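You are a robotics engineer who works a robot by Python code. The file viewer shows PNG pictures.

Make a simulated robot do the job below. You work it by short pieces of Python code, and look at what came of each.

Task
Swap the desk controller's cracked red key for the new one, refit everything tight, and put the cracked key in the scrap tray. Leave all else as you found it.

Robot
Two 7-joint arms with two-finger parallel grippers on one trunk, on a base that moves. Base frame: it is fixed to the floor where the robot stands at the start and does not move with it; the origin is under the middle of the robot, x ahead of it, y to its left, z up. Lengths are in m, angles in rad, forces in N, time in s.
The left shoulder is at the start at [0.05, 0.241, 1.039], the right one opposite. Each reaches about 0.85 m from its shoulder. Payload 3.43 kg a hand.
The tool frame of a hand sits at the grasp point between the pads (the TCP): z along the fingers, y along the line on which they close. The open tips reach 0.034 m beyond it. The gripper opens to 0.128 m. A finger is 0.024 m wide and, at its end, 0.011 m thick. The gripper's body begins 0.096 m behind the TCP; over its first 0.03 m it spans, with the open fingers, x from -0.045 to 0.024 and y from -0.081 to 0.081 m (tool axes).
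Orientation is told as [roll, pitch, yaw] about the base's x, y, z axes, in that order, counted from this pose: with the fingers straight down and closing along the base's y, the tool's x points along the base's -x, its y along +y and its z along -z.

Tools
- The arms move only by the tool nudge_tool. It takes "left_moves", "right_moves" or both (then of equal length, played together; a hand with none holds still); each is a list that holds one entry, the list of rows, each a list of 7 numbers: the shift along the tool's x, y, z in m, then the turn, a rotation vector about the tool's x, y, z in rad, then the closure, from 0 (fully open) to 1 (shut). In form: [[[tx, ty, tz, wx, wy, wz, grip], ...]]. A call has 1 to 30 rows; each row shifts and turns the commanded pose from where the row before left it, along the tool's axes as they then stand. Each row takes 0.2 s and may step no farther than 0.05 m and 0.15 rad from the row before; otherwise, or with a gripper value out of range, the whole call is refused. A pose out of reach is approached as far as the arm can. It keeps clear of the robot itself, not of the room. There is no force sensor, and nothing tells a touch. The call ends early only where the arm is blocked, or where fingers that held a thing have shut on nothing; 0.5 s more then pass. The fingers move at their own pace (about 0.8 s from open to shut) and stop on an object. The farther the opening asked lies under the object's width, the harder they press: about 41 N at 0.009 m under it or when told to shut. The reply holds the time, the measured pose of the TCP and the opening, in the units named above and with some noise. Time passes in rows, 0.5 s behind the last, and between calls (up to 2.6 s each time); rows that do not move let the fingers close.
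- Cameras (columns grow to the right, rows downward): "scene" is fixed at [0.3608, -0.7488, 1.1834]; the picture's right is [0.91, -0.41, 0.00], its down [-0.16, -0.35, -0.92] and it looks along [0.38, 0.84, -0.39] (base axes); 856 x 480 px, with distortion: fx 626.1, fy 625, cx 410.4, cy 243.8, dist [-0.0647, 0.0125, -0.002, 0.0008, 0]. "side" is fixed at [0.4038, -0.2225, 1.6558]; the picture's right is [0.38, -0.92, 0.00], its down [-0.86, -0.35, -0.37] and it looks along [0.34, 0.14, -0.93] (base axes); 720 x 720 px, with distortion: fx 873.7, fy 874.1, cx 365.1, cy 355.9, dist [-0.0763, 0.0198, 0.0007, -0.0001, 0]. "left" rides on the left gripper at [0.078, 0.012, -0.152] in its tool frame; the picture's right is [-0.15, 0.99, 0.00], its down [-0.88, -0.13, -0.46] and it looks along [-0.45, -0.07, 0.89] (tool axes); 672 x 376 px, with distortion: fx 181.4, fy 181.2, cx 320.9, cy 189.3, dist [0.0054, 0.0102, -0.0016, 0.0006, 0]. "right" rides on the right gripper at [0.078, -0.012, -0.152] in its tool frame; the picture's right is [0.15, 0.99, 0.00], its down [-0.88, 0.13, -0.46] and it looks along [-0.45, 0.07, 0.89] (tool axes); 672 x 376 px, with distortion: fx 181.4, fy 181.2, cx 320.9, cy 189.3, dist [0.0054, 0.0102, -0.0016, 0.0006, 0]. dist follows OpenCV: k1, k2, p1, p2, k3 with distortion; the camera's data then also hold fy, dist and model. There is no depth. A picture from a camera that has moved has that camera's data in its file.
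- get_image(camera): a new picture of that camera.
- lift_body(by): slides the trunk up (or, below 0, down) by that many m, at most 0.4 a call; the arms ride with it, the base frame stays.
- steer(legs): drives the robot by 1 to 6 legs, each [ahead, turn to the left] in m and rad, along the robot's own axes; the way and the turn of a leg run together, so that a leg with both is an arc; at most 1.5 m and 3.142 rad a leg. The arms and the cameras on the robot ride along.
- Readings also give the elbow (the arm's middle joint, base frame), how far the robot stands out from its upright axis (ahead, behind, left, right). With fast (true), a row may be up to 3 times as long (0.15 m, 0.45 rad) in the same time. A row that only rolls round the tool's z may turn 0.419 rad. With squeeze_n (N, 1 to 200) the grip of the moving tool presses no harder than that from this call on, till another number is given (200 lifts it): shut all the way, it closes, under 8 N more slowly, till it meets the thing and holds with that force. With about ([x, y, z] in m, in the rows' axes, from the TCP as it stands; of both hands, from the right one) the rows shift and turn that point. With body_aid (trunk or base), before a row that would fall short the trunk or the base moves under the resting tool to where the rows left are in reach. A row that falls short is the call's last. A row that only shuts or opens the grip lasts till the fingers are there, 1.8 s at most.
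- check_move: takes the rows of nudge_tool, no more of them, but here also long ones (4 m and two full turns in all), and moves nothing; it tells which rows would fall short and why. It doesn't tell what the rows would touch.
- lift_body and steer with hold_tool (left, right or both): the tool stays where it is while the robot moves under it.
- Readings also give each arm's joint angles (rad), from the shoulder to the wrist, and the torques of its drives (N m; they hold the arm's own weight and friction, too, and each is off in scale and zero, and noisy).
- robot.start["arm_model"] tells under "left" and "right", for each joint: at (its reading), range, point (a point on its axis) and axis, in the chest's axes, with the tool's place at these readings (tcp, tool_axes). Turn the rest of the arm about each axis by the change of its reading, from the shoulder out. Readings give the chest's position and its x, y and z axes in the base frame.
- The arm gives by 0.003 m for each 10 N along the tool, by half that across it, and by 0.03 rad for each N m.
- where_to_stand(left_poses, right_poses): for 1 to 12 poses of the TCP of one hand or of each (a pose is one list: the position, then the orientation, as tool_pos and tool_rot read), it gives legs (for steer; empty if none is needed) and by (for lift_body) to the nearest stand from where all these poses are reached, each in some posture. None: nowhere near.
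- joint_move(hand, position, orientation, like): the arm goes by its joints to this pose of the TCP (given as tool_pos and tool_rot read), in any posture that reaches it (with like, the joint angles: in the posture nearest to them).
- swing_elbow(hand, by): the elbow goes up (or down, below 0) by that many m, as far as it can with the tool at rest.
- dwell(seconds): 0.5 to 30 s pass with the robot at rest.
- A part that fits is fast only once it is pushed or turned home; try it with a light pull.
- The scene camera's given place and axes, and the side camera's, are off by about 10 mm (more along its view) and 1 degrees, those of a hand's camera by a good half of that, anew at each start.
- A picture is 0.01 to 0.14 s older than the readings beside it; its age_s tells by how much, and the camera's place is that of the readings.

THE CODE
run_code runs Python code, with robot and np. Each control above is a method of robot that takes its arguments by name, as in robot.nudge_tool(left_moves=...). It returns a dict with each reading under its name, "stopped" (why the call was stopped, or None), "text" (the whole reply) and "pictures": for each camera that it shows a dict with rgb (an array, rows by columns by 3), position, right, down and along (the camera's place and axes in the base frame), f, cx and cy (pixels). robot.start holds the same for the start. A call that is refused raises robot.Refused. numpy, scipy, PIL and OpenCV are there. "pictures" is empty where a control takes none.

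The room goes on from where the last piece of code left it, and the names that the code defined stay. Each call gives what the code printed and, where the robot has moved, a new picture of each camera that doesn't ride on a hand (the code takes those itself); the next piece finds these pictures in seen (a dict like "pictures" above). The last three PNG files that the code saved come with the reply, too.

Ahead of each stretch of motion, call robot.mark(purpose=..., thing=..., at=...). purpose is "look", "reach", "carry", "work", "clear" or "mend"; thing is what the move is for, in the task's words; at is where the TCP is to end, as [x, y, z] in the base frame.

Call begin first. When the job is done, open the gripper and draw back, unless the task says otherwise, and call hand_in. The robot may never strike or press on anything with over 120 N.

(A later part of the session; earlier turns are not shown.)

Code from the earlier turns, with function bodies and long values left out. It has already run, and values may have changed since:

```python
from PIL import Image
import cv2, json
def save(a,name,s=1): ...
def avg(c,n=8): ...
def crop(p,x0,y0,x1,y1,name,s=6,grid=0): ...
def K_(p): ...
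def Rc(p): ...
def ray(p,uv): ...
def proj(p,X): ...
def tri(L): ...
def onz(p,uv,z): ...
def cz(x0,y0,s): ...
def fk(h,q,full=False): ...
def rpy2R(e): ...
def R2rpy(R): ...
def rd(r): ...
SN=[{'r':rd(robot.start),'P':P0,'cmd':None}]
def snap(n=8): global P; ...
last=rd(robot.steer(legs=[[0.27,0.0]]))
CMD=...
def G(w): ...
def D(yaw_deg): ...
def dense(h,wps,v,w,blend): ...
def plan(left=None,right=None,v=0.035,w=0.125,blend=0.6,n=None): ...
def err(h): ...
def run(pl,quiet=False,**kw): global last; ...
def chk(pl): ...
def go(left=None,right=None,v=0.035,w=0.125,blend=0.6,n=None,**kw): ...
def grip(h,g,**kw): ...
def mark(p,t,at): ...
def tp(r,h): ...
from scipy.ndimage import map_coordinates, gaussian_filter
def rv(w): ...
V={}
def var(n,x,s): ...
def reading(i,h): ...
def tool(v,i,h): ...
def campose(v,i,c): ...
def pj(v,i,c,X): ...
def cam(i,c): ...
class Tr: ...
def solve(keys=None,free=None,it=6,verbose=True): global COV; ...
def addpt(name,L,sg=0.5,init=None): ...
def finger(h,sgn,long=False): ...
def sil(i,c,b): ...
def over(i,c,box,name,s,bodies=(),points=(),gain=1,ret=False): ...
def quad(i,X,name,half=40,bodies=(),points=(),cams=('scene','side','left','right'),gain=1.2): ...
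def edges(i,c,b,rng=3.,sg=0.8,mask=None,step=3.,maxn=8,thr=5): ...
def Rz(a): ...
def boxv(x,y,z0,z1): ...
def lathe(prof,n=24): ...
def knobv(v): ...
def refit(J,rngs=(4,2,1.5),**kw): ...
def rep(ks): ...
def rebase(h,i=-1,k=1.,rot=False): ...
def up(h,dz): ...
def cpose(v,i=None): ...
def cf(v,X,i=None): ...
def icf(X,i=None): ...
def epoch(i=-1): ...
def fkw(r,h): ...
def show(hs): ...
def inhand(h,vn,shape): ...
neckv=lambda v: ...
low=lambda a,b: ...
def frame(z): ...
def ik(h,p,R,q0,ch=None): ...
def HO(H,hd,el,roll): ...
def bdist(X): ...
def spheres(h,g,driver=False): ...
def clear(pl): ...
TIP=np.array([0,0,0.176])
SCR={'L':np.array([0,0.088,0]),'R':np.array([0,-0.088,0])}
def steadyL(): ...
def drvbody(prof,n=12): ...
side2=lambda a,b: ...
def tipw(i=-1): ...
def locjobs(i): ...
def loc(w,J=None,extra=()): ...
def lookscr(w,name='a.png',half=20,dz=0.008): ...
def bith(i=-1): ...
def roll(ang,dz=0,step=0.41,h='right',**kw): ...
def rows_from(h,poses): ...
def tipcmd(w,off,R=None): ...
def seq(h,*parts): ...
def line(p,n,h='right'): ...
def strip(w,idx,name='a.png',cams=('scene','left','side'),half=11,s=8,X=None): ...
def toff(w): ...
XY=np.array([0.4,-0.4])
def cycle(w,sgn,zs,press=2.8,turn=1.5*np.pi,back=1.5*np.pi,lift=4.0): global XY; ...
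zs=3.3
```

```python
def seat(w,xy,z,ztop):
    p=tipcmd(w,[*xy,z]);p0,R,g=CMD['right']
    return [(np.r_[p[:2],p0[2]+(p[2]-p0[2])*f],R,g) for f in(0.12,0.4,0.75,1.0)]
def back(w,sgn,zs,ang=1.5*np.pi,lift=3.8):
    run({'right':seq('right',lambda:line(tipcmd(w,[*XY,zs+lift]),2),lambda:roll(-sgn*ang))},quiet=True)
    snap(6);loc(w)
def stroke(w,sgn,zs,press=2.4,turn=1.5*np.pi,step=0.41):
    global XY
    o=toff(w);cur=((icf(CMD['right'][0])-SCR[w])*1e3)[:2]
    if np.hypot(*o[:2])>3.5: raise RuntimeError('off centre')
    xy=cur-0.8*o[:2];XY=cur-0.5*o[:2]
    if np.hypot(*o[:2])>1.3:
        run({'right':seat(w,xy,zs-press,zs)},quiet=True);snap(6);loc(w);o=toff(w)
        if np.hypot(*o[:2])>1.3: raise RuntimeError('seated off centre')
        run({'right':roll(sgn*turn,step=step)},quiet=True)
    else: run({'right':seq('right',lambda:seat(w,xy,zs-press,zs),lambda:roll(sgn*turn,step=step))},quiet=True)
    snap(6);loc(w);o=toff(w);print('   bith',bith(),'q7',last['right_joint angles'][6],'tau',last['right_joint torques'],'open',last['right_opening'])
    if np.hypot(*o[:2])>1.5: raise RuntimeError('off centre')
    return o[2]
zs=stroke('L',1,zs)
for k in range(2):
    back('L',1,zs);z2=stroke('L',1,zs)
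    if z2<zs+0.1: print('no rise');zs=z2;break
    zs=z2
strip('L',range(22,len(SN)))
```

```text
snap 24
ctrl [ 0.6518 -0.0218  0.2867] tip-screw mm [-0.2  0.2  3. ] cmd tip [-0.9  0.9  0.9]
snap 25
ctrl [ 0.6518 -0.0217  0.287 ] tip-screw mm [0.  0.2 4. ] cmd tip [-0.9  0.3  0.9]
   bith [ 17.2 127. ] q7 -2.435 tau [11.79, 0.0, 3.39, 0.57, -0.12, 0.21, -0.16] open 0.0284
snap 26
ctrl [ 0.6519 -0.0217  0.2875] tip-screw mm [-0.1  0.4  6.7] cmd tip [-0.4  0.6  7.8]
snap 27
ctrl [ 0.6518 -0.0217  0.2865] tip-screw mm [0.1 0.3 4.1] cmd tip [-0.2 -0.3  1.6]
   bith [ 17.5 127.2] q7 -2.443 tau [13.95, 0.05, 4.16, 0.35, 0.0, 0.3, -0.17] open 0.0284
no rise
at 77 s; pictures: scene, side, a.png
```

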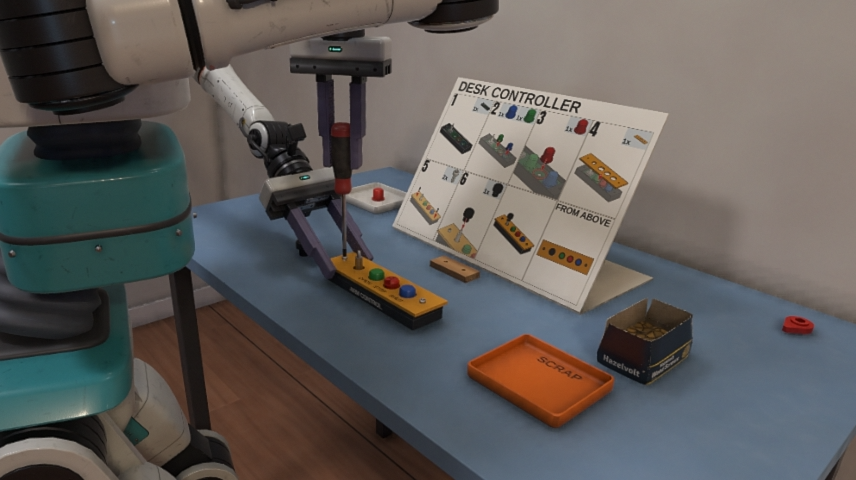

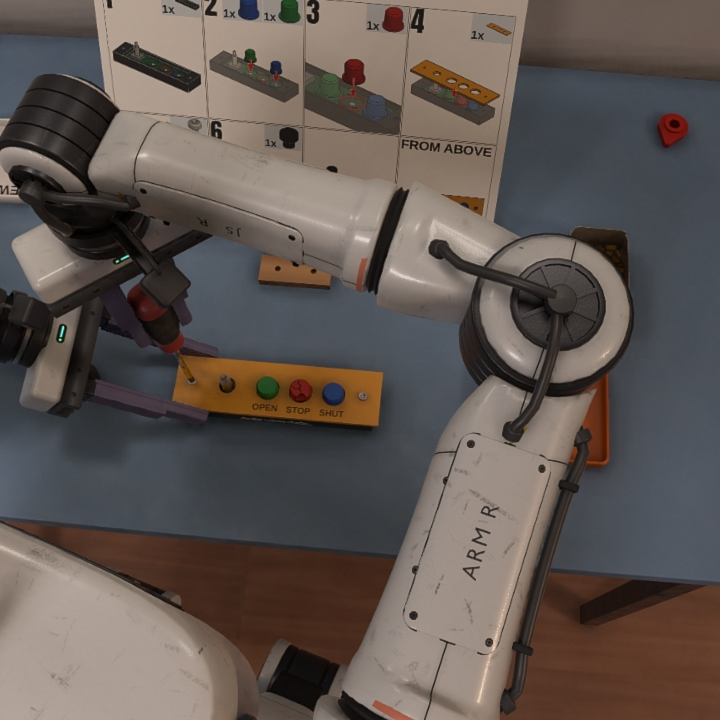

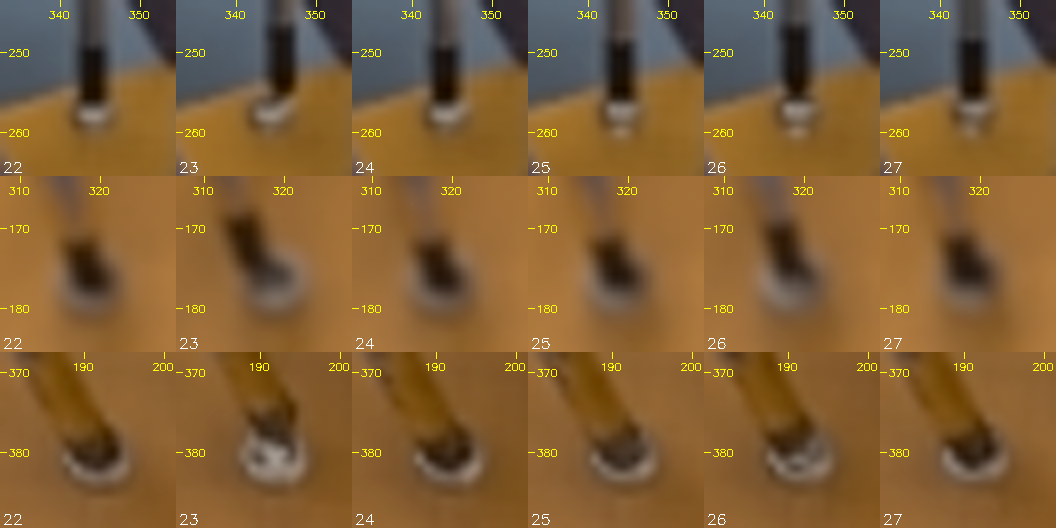

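```python
print([(i,round((fkw(SN[i]['r'],'right')[0][2]-0.9871)*1e3,1),round((reading(i,'right')[0][2]-0.9871)*1e3,1)) for i in(18,19,20,22,24,25,27)])
run({'right':line(tipcmd('L',[*XY,zs+4.3]),2)})
snap();loc('L');print(bith())
strip('L',[16,19,20,22,25,27,28],s=9)
```

```text
[(18, np.float64(1.2), np.float64(2.4)), (19, np.float64(-0.0), np.float64(0.6)), (20, np.float64(1.4), np.float64(1.8)), (22, np.float64(2.1), np.float64(2.2)), (24, np.float64(1.9), np.float64(2.1)), (25, np.float64(3.0), np.float64(3.2)), (27, np.float64(1.8), np.float64(2.9))]
right t 78.0 fk [0.6269 0.0638 0.9923] fkerr [ 0.4  1.1 -2.4] rderr [ 0.2 -0.8 -1.5] mrad [-3.  3. -2.] open 0.0284 chest z 1.1576 
   q [1.721, 0.052, -1.497, 1.672, -1.41, 1.639, -2.445] tau [17.31, 0.12, 7.07, -0.22, -0.07, 0.3, -0.18]
snap 28
ctrl [ 0.6518 -0.0215  0.2862] tip-screw mm [-1.  -1.2  7.2] cmd tip [-0.3 -0.2  8.4]
[ 20.5 130.4]
at 78 s; pictures: scene, side, a.png
```

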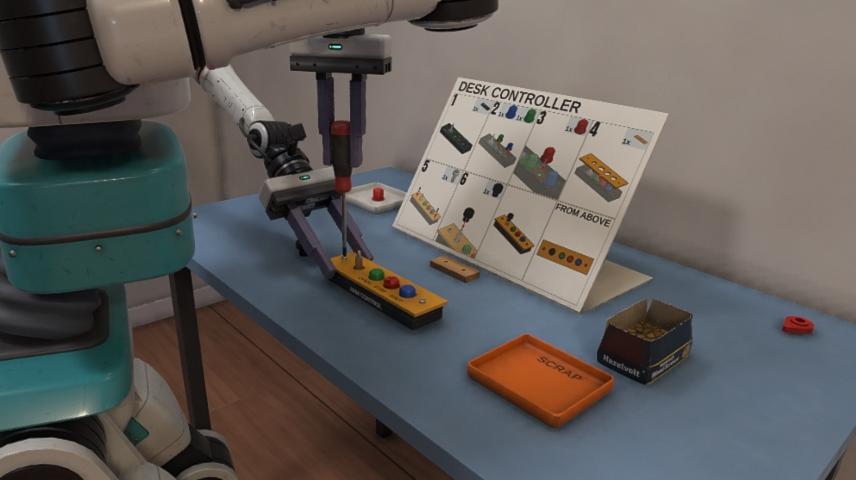

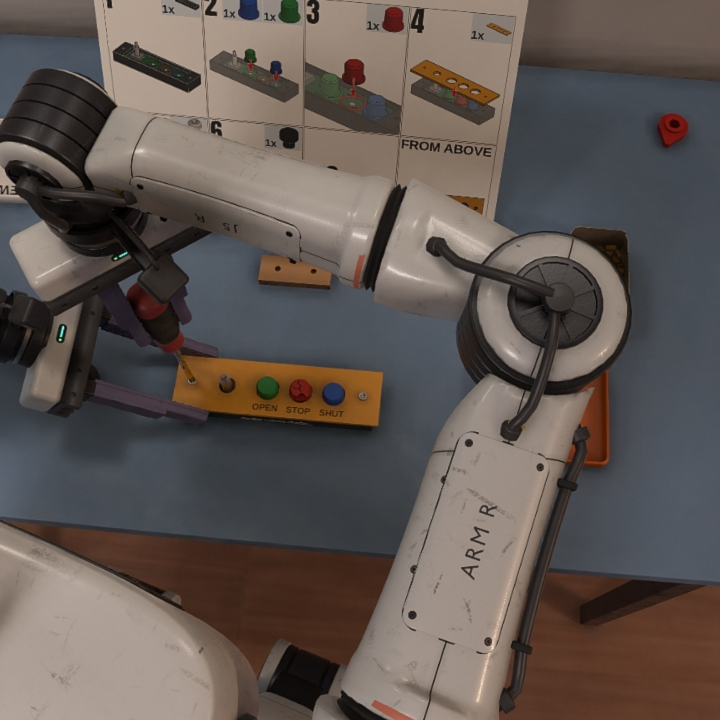

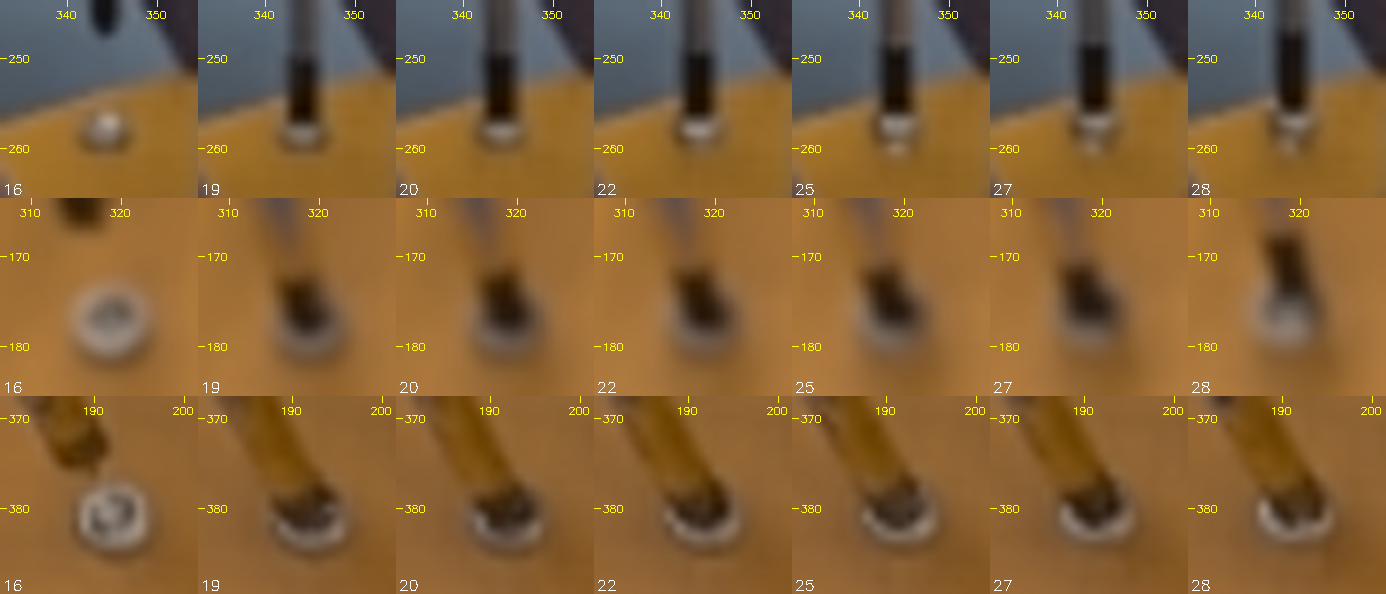

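```python
def vshift(i,j):
    u=pj(V,i,'scene',tipw(i)+[0,0,0.14])[0].astype(int);sl=np.s_[u[1]-60:u[1]+32,u[0]-9:u[0]+10]
    f=lambda k:gaussian_filter((SN[k]['P']['scene']['rgb'][...,0].astype(np.float32)-SN[k]['P']['scene']['rgb'][...,1])/(SN[k]['P']['scene']['rgb'].sum(2).astype(np.float32)+30),0.7)[sl]
    W=np.eye(2,3,dtype=np.float32);cc,W=cv2.findTransformECC(f(i),f(j),W,cv2.MOTION_TRANSLATION,(3,100,1e-6),None,1)
    sc=np.diff(pj(V,i,'scene',[tipw(i)+[0,0,.14],tipw(i)+[0,0,.141]])[:,1])[0];return round(float(W[1,2]/sc),2)
run({'right':roll(-1.5*np.pi)},quiet=True);snap(6);loc('L')
zs=stroke('L',1,4.3)
print(vshift(20,22),vshift(22,25),vshift(25,27),vshift(27,len(SN)-1))
strip('L',[16,20,22,25,27,-2,-1],s=9)
```

```text
snap 29
ctrl [ 0.6518 -0.0216  0.2874] tip-screw mm [-0.3  0.9  7.5] cmd tip [-0.2  0.4  8.4]
snap 30
ctrl [ 0.6518 -0.0217  0.2867] tip-screw mm [0.1 0.1 5.2] cmd tip [ 0.1 -0.8  1.9]
   bith [ 18.3 128.3] q7 -2.449 tau [12.07, 0.26, 3.83, 0.58, -0.25, 0.21, -0.22] open 0.0284
0.6 0.85 0.46 0.72
at 85 s; pictures: scene, side, a.png
```

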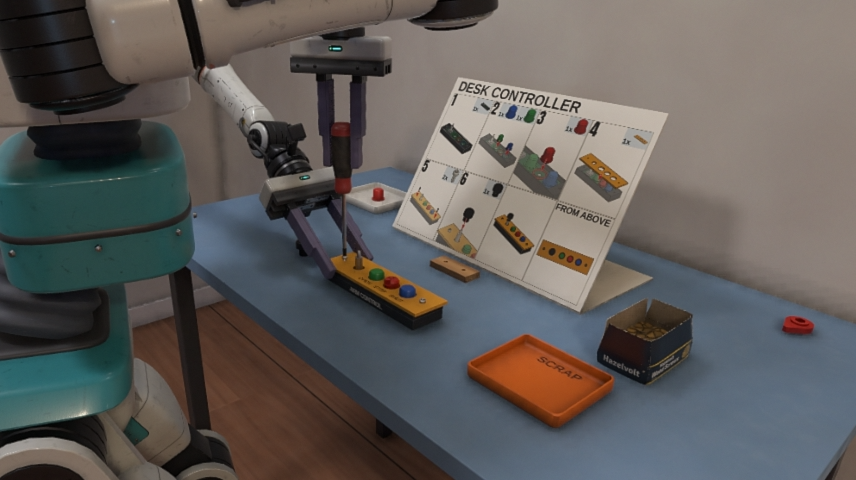

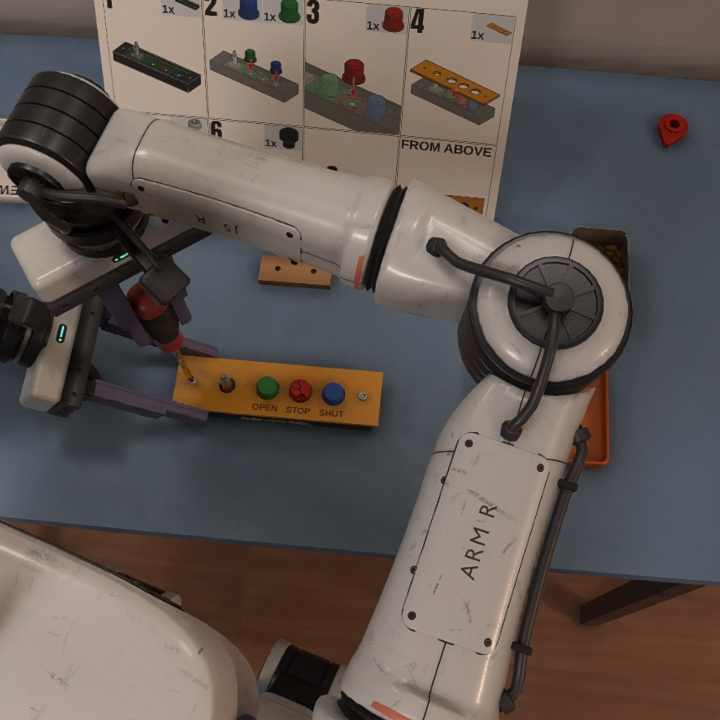

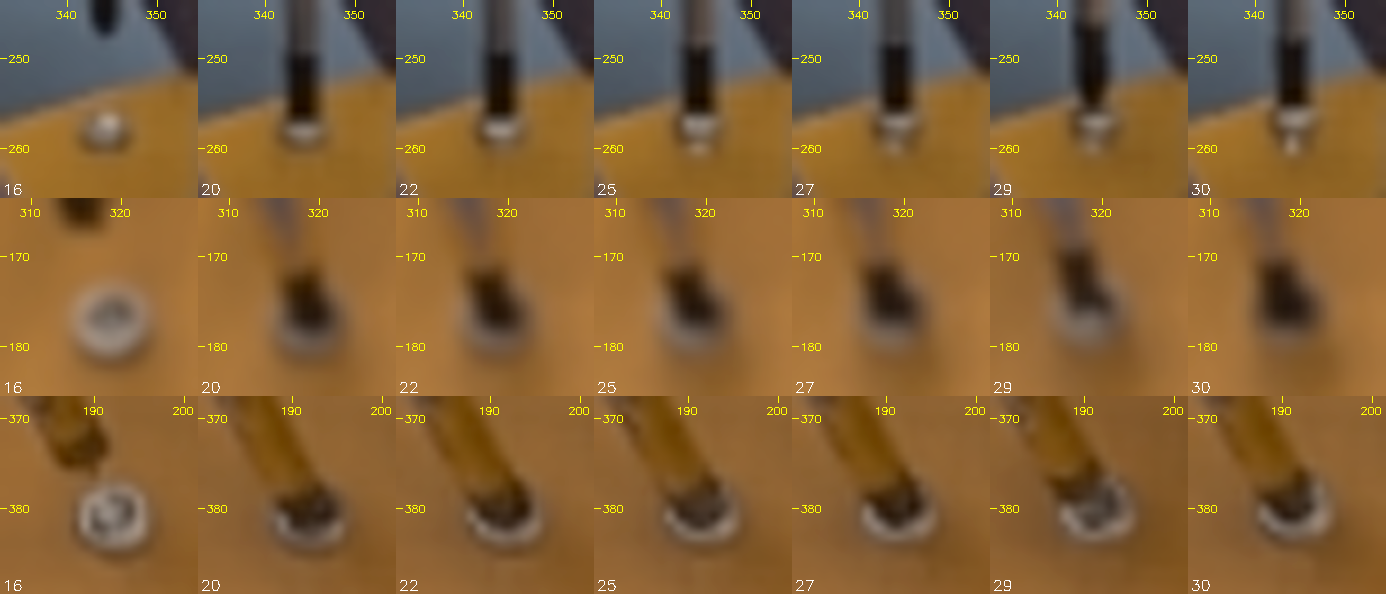

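```python
prev=len(SN)-1
def lifted(w,i,j):
    # change of the head's outline between the seated and the lifted picture (scene camera, beside the bit)
    u=pj(V,i,'scene',tipw(i))[0];o=[]
    for k in(i,j):
        im=SN[k]['P']['scene']['rgb'].astype(float);ch=(im[...,0]-im[...,2])/im.sum(2)
        yy=u[1]+np.arange(0,5.1,1.);o.append(np.mean([map_coordinates(ch,[yy,0*yy+u[0]+dx],order=1) for dx in(-2.2,2.2)],0))
    return np.round(o,2)
back('L',1,zs)
print(lifted('L',prev,len(SN)-1),lifted('L',27,29))
strip('L',[27,29,-2,-1],s=12)
```

```text
snap 31
ctrl [ 0.6517 -0.0217  0.2871] tip-screw mm [-0.8 -0.4  8.2] cmd tip [ 0.  -0.1  9. ]
code42:7: RuntimeWarning: invalid value encountered in divide
  im=SN[k]['P']['scene']['rgb'].astype(float);ch=(im[...,0]-im[...,2])/im.sum(2)
[[0.23 0.29 0.35 0.36 0.39 0.41]
 [0.23 0.27 0.34 0.36 0.39 0.41]] [[0.22 0.31 0.35 0.37 0.4  0.43]
 [0.25 0.31 0.35 0.37 0.4  0.43]]
at 88 s; pictures: scene, side, a.png
```

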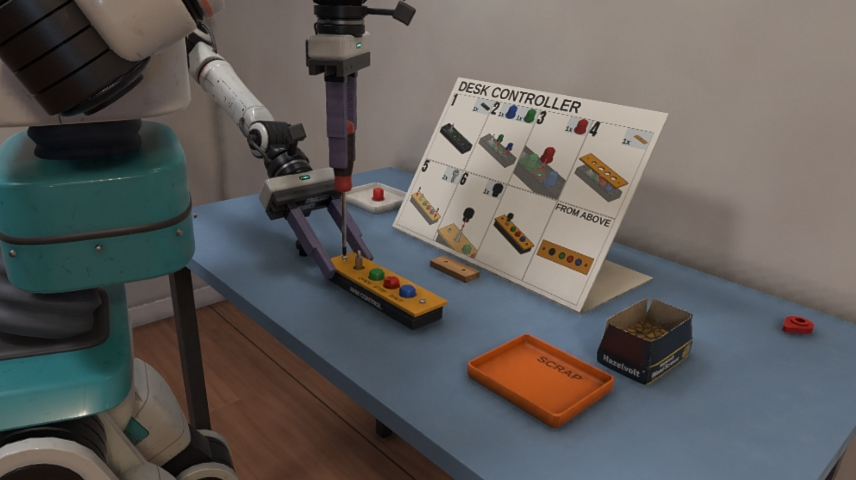

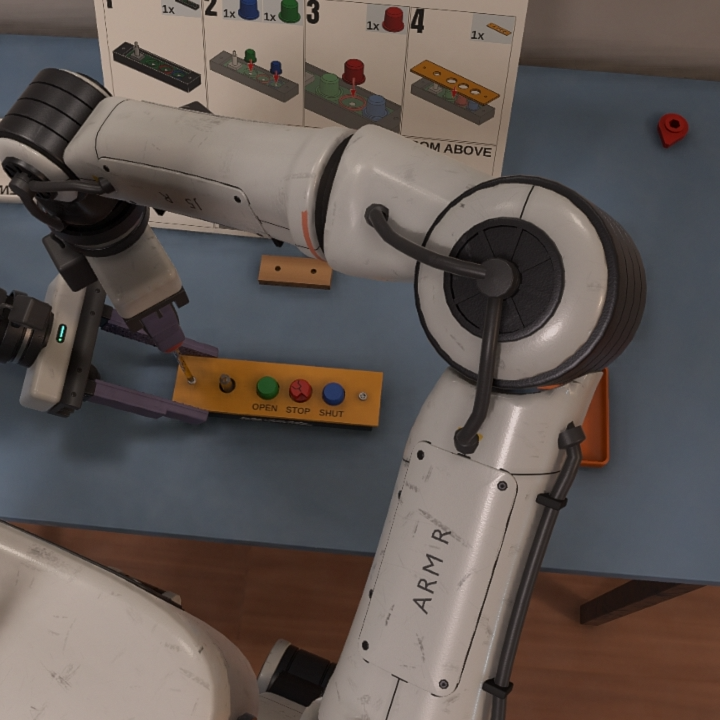

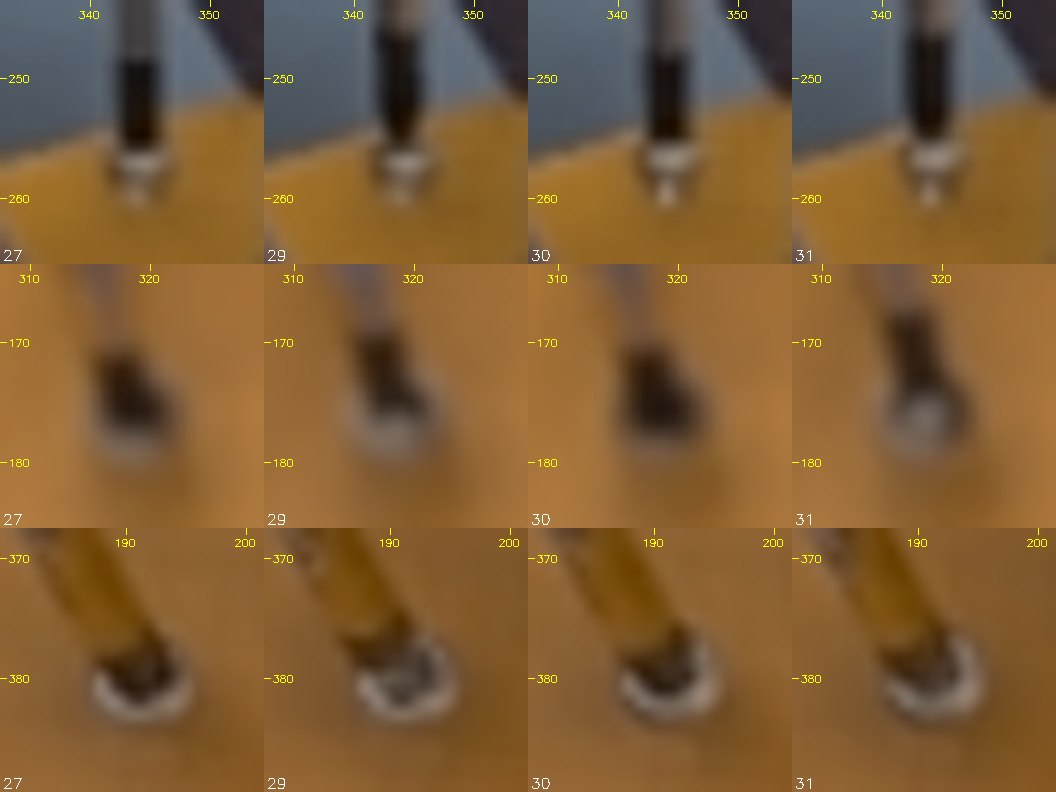

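```python
import warnings;warnings.filterwarnings('ignore')
ENDS={'L':[20,22,25,27,30],'R':[]}
def unscrew(w,nmax):
    global zs
    for k in range(nmax):
        zs=stroke(w,1,zs);i=len(SN)-1;r=vshift(ENDS[w][-1],i) if ENDS[w] else 1;ENDS[w].append(i);print('STROKE',len(ENDS[w]),'rise',r)
        if r<0.3: break
        back(w,1,zs);a=lifted(w,i,i+1);print('lifted diff',np.abs(a[0]-a[1]).max())
        if np.abs(a[0]-a[1]).max()>0.08: print(a);break
unscrew('L',3)
strip('L',range(31,len(SN)),s=9)
```

```text
snap 32
ctrl [ 0.6518 -0.0217  0.2859] tip-screw mm [ 0.6 -0.   5.2] cmd tip [ 0.6 -0.2  2.8]
   bith [ 18.9 128.4] q7 -2.452 tau [13.07, -0.05, 4.59, -0.06, -0.37, 0.16, -0.25] open 0.0284
STROKE 6 rise 0.47
snap 33
ctrl [ 0.6519 -0.0218  0.2869] tip-screw mm [1.1 0.1 8.8] cmd tip [0.5 0.2 9. ]
lifted diff 0.03999999999999998
snap 34
ctrl [ 0.6518 -0.0217  0.2867] tip-screw mm [-0.  -0.1  5.5] cmd tip [-0.2 -0.4  2.8]
   bith [ 18.5 128.5] q7 -2.438 tau [13.09, -0.23, 4.53, 0.1, -0.06, 0.48, -0.18] open 0.0284
STROKE 7 rise -0.4
at 98 s; pictures: scene, side, a.png
```

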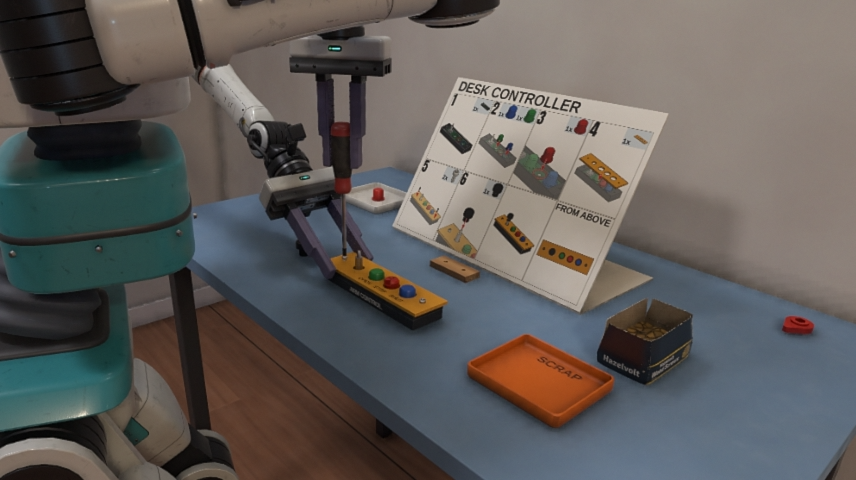

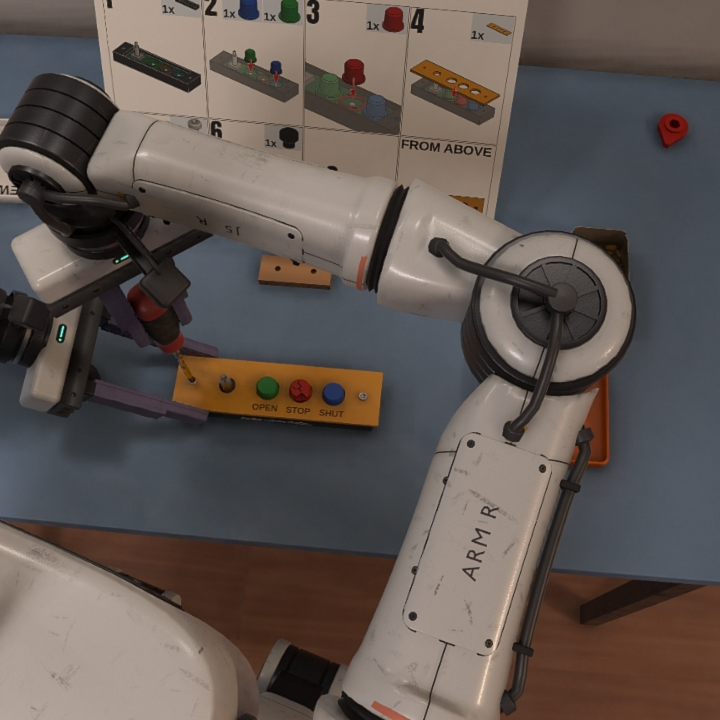

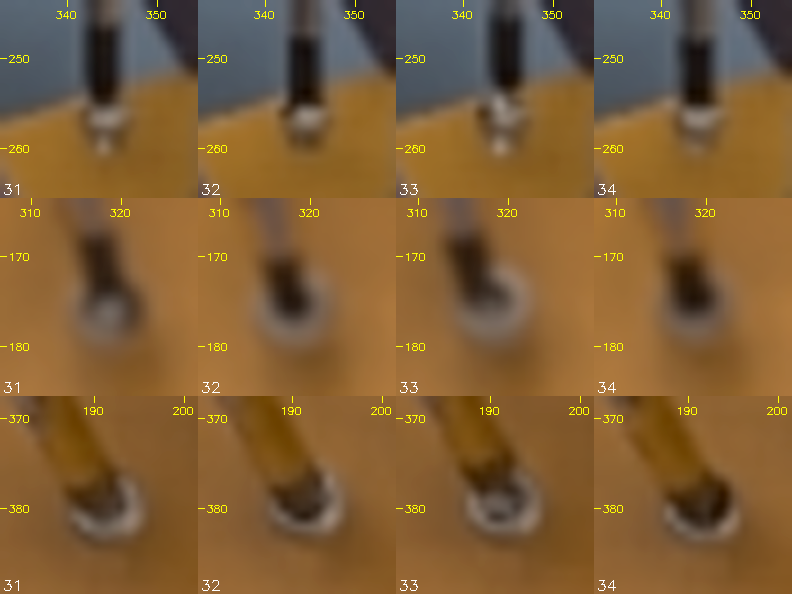

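```python
mark('clear','left screw',tipcmd('L',[*XY,zs+8]))
run({'right':line(tipcmd('L',[*XY,zs+8]),3)})
snap();loc('L');lookscr('L')
```

```text
right t 99.5 fk [0.6263 0.0625 1.0006] fkerr [-0.4  0.   0.8] rderr [ 0.3  1.1 -0.5] mrad [-4. -0. -1.] open 0.0284 chest z 1.159 
   q [1.747, 0.051, -1.501, 1.667, -1.388, 1.635, -2.449] tau [16.88, 1.23, 7.47, -0.34, -0.1, 0.25, -0.1]
snap 35
ctrl [ 0.6518 -0.0217  0.286 ] tip-screw mm [-1.1 -1.  13.7] cmd tip [ 0.  -0.3 13.5]
at 100 s; pictures: scene, side, a.png
```

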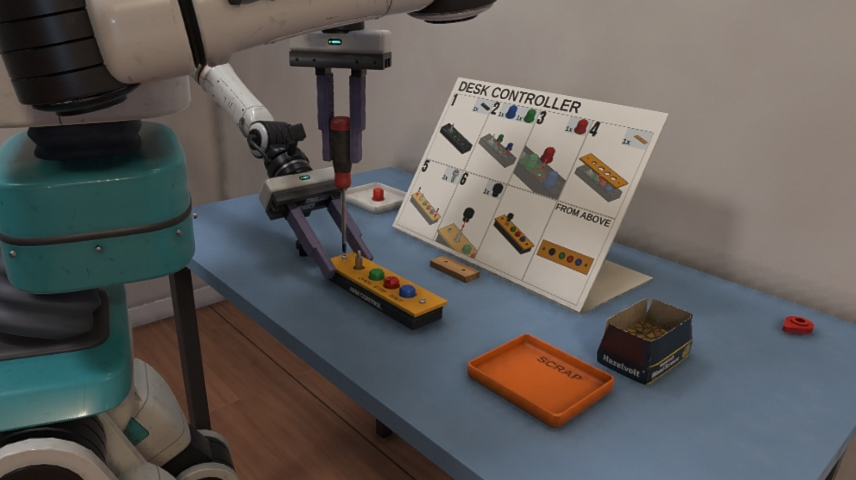

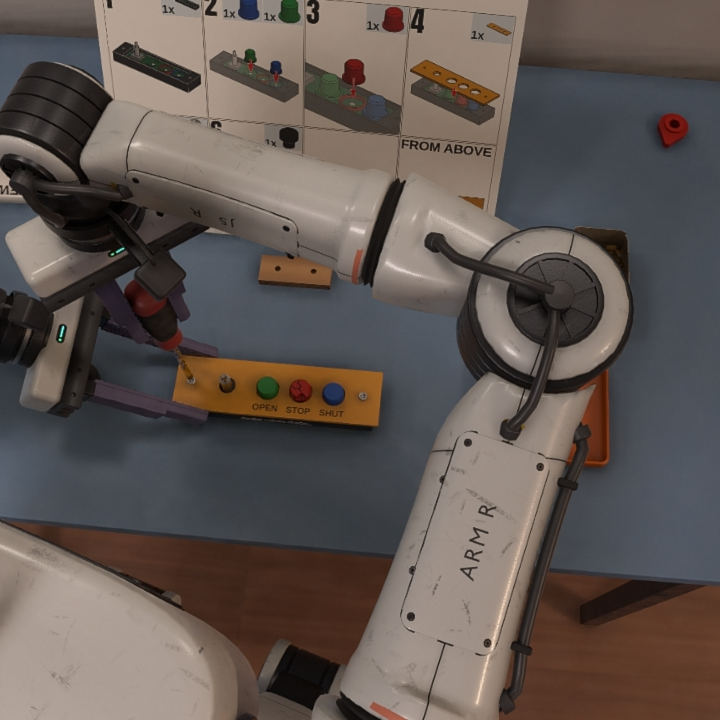

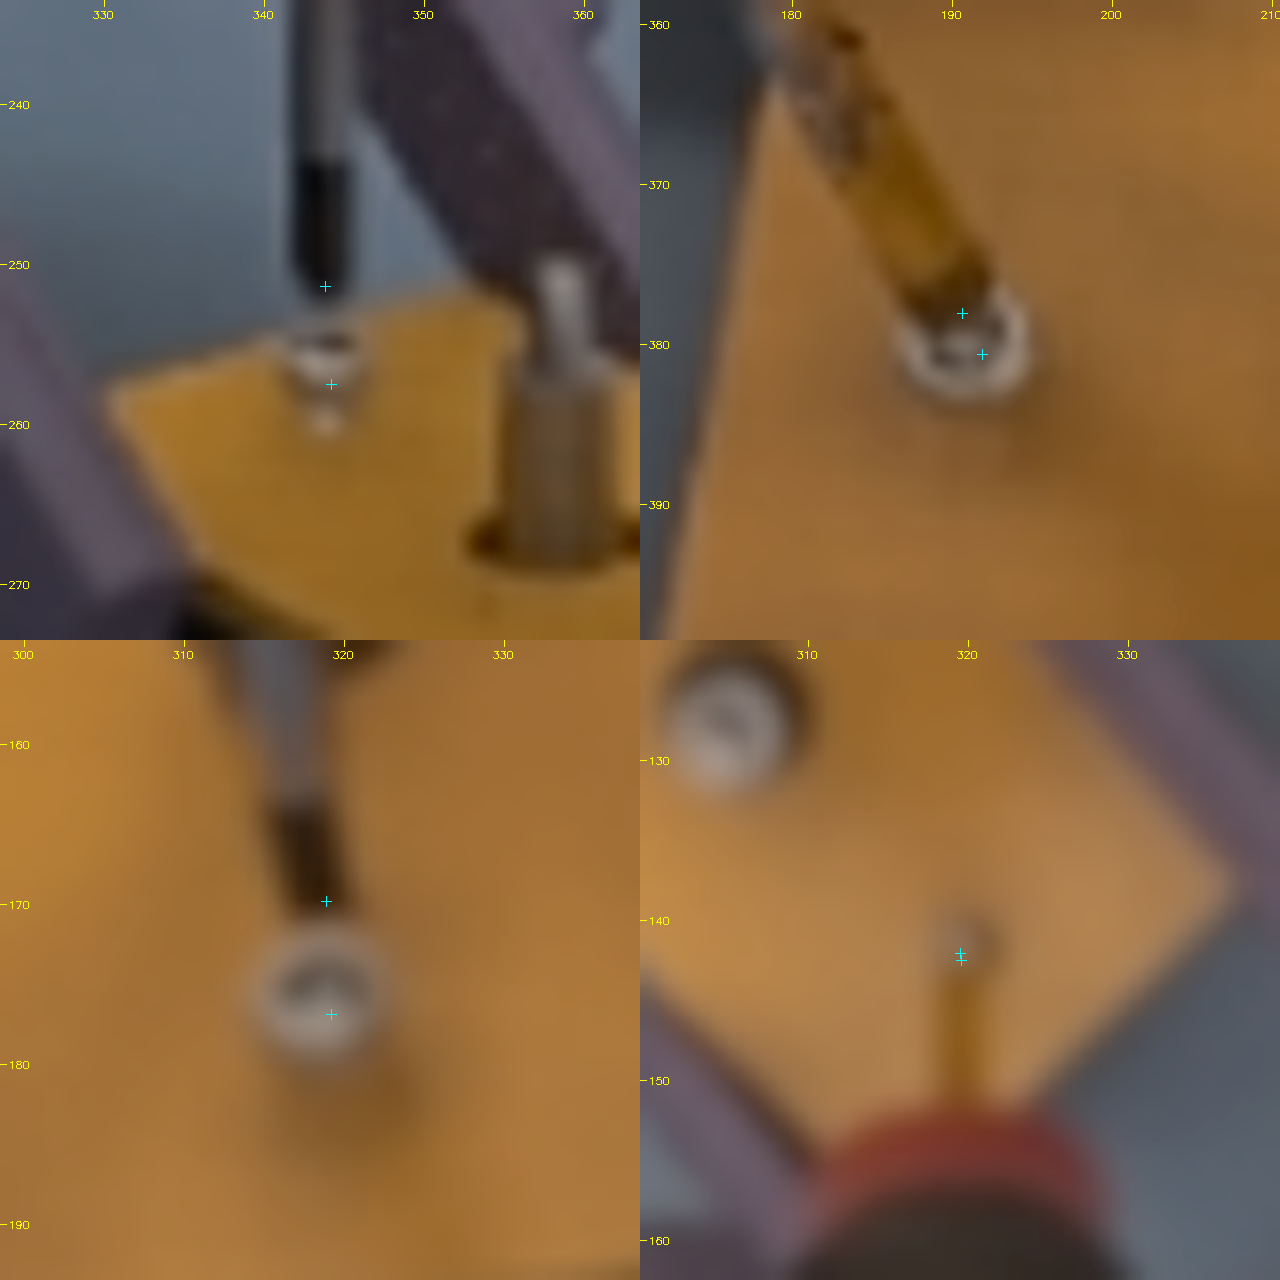

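```python
def with_roll(poses,ang):
    n=len(poses);st=np.ones(n);st[0]=st[-1]=0.6;s=np.cumsum(st)/st.sum();return [(p,Rz(ang*k)@R,g) for (p,R,g),k in zip(poses,s)]
tg=tipcmd('R',[0,0,10])
mark('reach','right screw',tg)
pl=plan(right=[(tipcmd('L',[-3,0,52]),),(tipcmd('L',[-10,-60,52]),),(tipcmd('R',[0,0,42]),),(tg,)],n=16)
pl={'right':with_roll(pl['right'],-5.3)}
print([(icf(p+R@TIP)*1e3).round(0).tolist() for p,R,g in pl['right']]);print(chk(pl),clear(pl))
if 'every row' in chk(pl):
    run(pl,fast=True);snap();loc('R');lookscr('R')
```

```text
[[-1.0, 87.0, 20.0], [-2.0, 85.0, 34.0], [-4.0, 78.0, 44.0], [-5.0, 67.0, 49.0], [-7.0, 52.0, 51.0], [-8.0, 36.0, 51.0], [-8.0, 20.0, 50.0], [-8.0, 3.0, 49.0], [-6.0, -13.0, 47.0], [-5.0, -30.0, 46.0], [-4.0, -46.0, 44.0], [-2.0, -61.0, 42.0], [-1.0, -74.0, 38.0], [-0.0, -83.0, 29.0], [-0.0, -87.0, 16.0], [0.0, -88.0, 9.0]]
every row is in reach [  2.  13.  25.  35.  45.  54.  66.  78.  92. 106. 120. 134. 146. 152. 154. 155.]
right t 103.3 fk [ 0.6761 -0.1074  0.9962] fkerr [-0.5 -1.2  0. ] rderr [ 0.6 -1.6  0.7] mrad [-2.  2.  1.] open 0.0284 chest z 1.1588 
   q [2.246, 0.452, -2.136, 1.892, -1.037, 1.21, 2.386] tau [14.94, -0.93, 5.25, -2.22, -0.16, 0.17, -0.09]
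snap 36
ctrl [ 0.6517 -0.0221  0.2861] tip-screw mm [-0.7 -0.8 10.9] cmd tip [ 0.5  0.5 10. ]
at 103 s; pictures: scene, side, a.png
```

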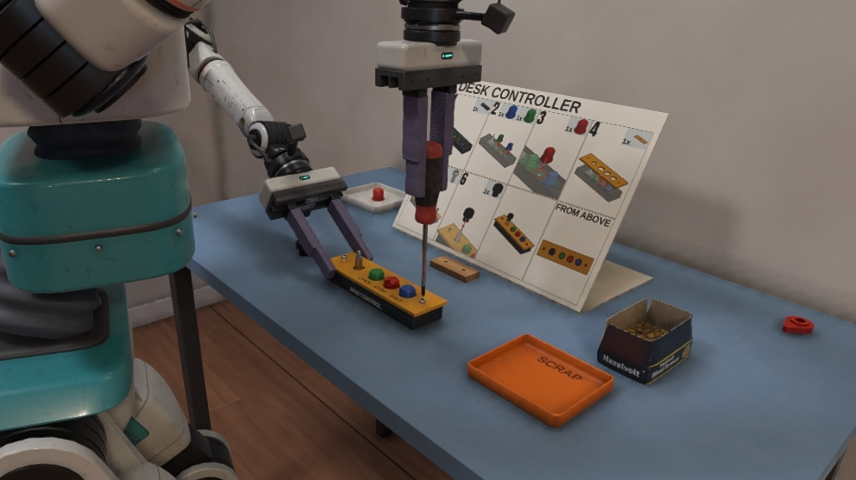

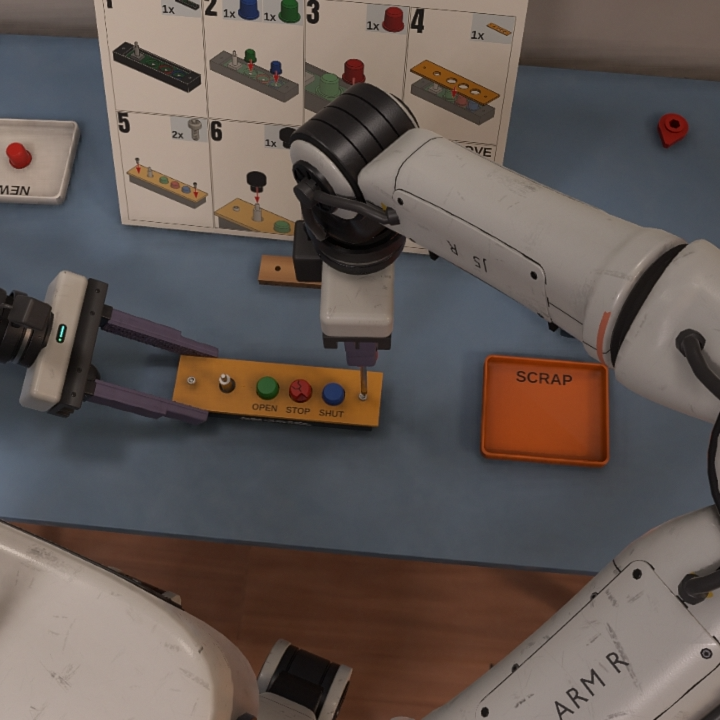

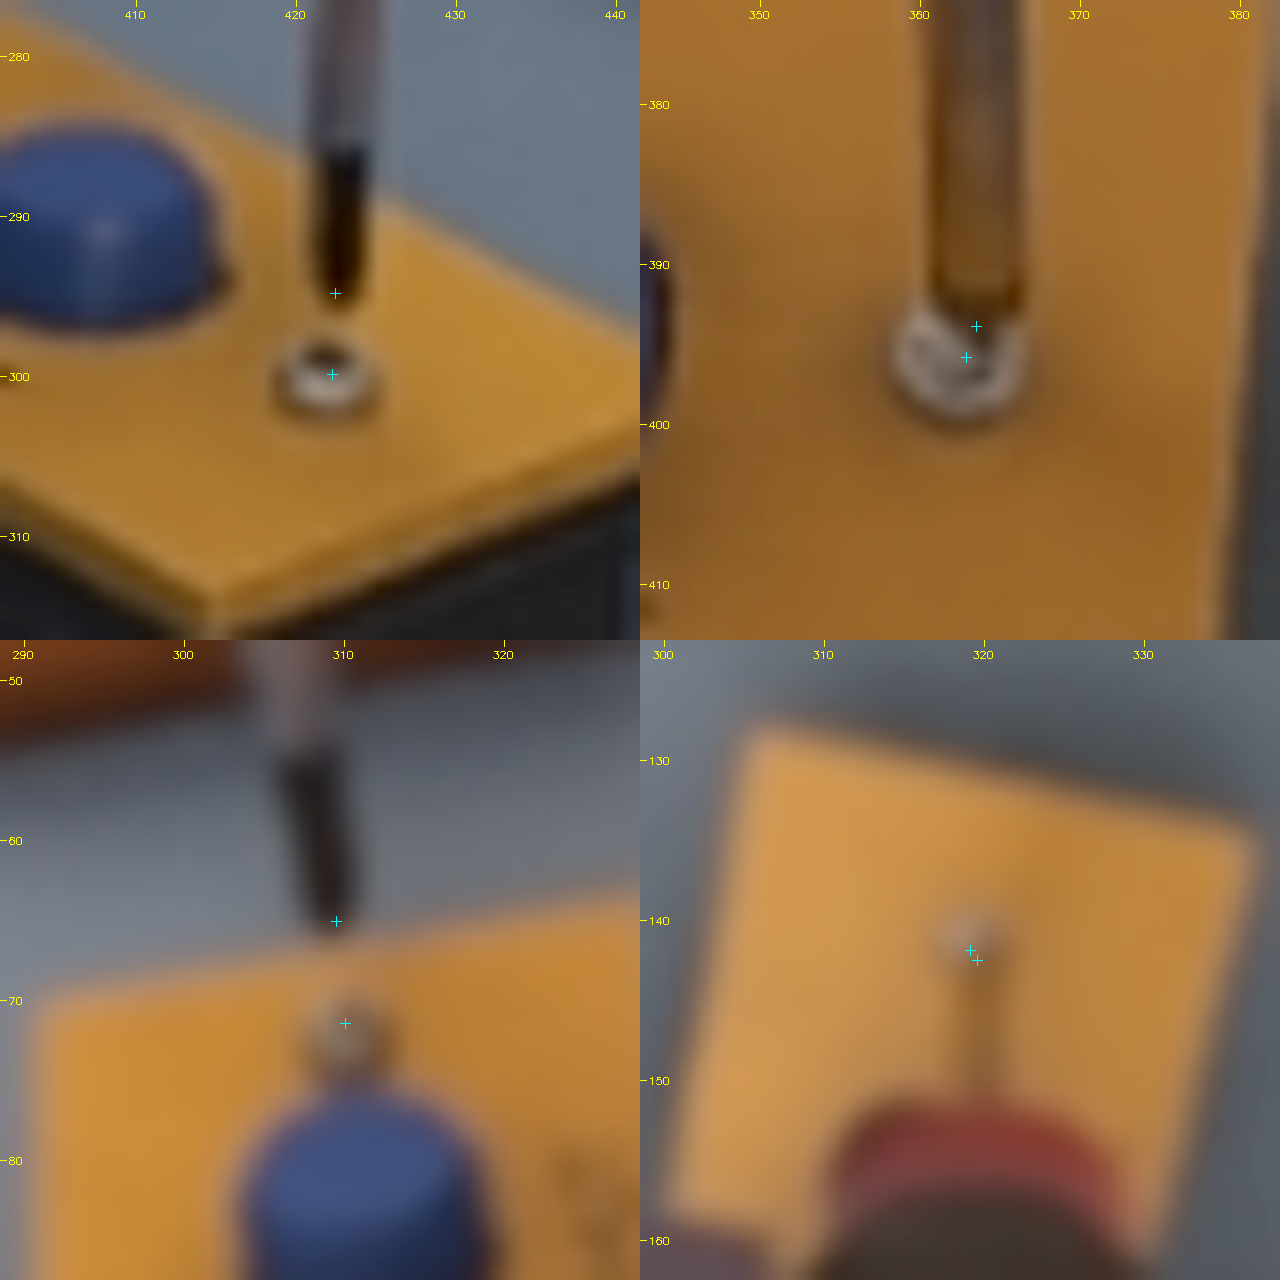

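```python
SCR['R']=np.array([-0.0002,-0.0874,0])
mark('work','right screw',tipcmd('R',[0,0,2]))
zs=stroke('R',1,1.8,press=2.6,turn=5.0)
lookscr('R')
```

```text
snap 37
ctrl [ 0.6517 -0.022   0.2871] tip-screw mm [-0.   0.2  3.1] cmd tip [ 0.9  0.9 -0.8]
snap 38
ctrl [ 0.6514 -0.0223  0.2864] tip-screw mm [1.4 0.5 2.8] cmd tip [ 1.3  0.7 -0.8]
   bith [ 15.7 125.6] q7 -2.464 tau [13.59, -1.61, 4.75, 0.21, -0.03, -0.12, -0.19] open 0.0284
Traceback (most recent call last):
  File "code46", line 4, in <module>
    zs=stroke('R',1,1.8,press=2.6,turn=5.0)
  File "code39", line 19, in stroke
    if np.hypot(*o[:2])>1.5: raise RuntimeError('off centre')
                             ^^^^^^^^^^^^^^^^^^^^^^^^^^^^^^^^
RuntimeError: off centre
at 107 s; pictures: scene, side
```

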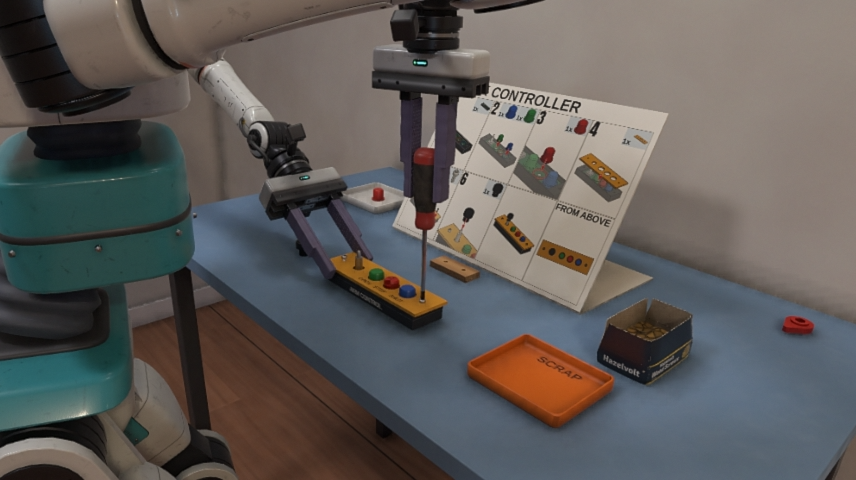

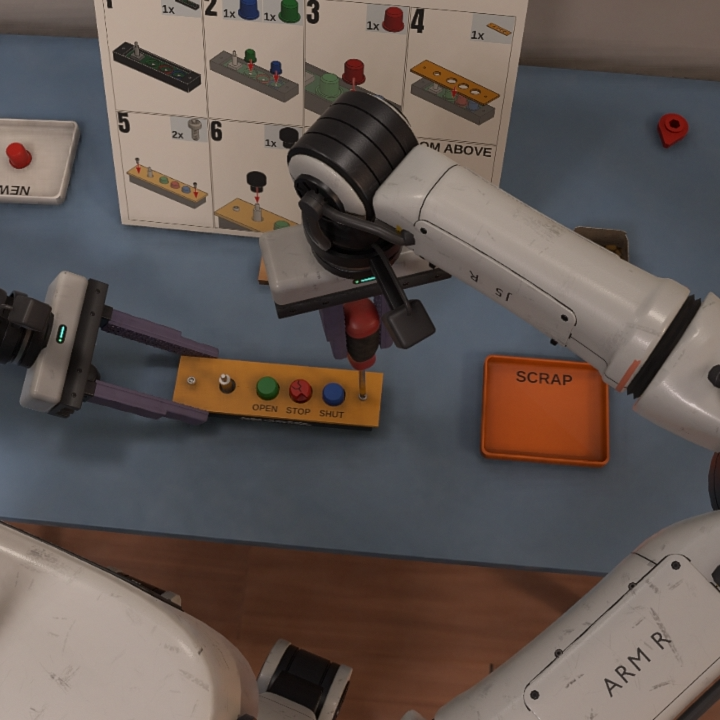

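```python
quad(-1,cf(V,SCR['R']+[0,0,.008]),'a.png',20,['shaft','bit','plate'],[tipw(),cf(V,SCR['R']+[0,0,.003])])
strip('R',[36,37,38],'b.png',s=12)
```

```text
at 107 s; pictures: a.png, b.png
```

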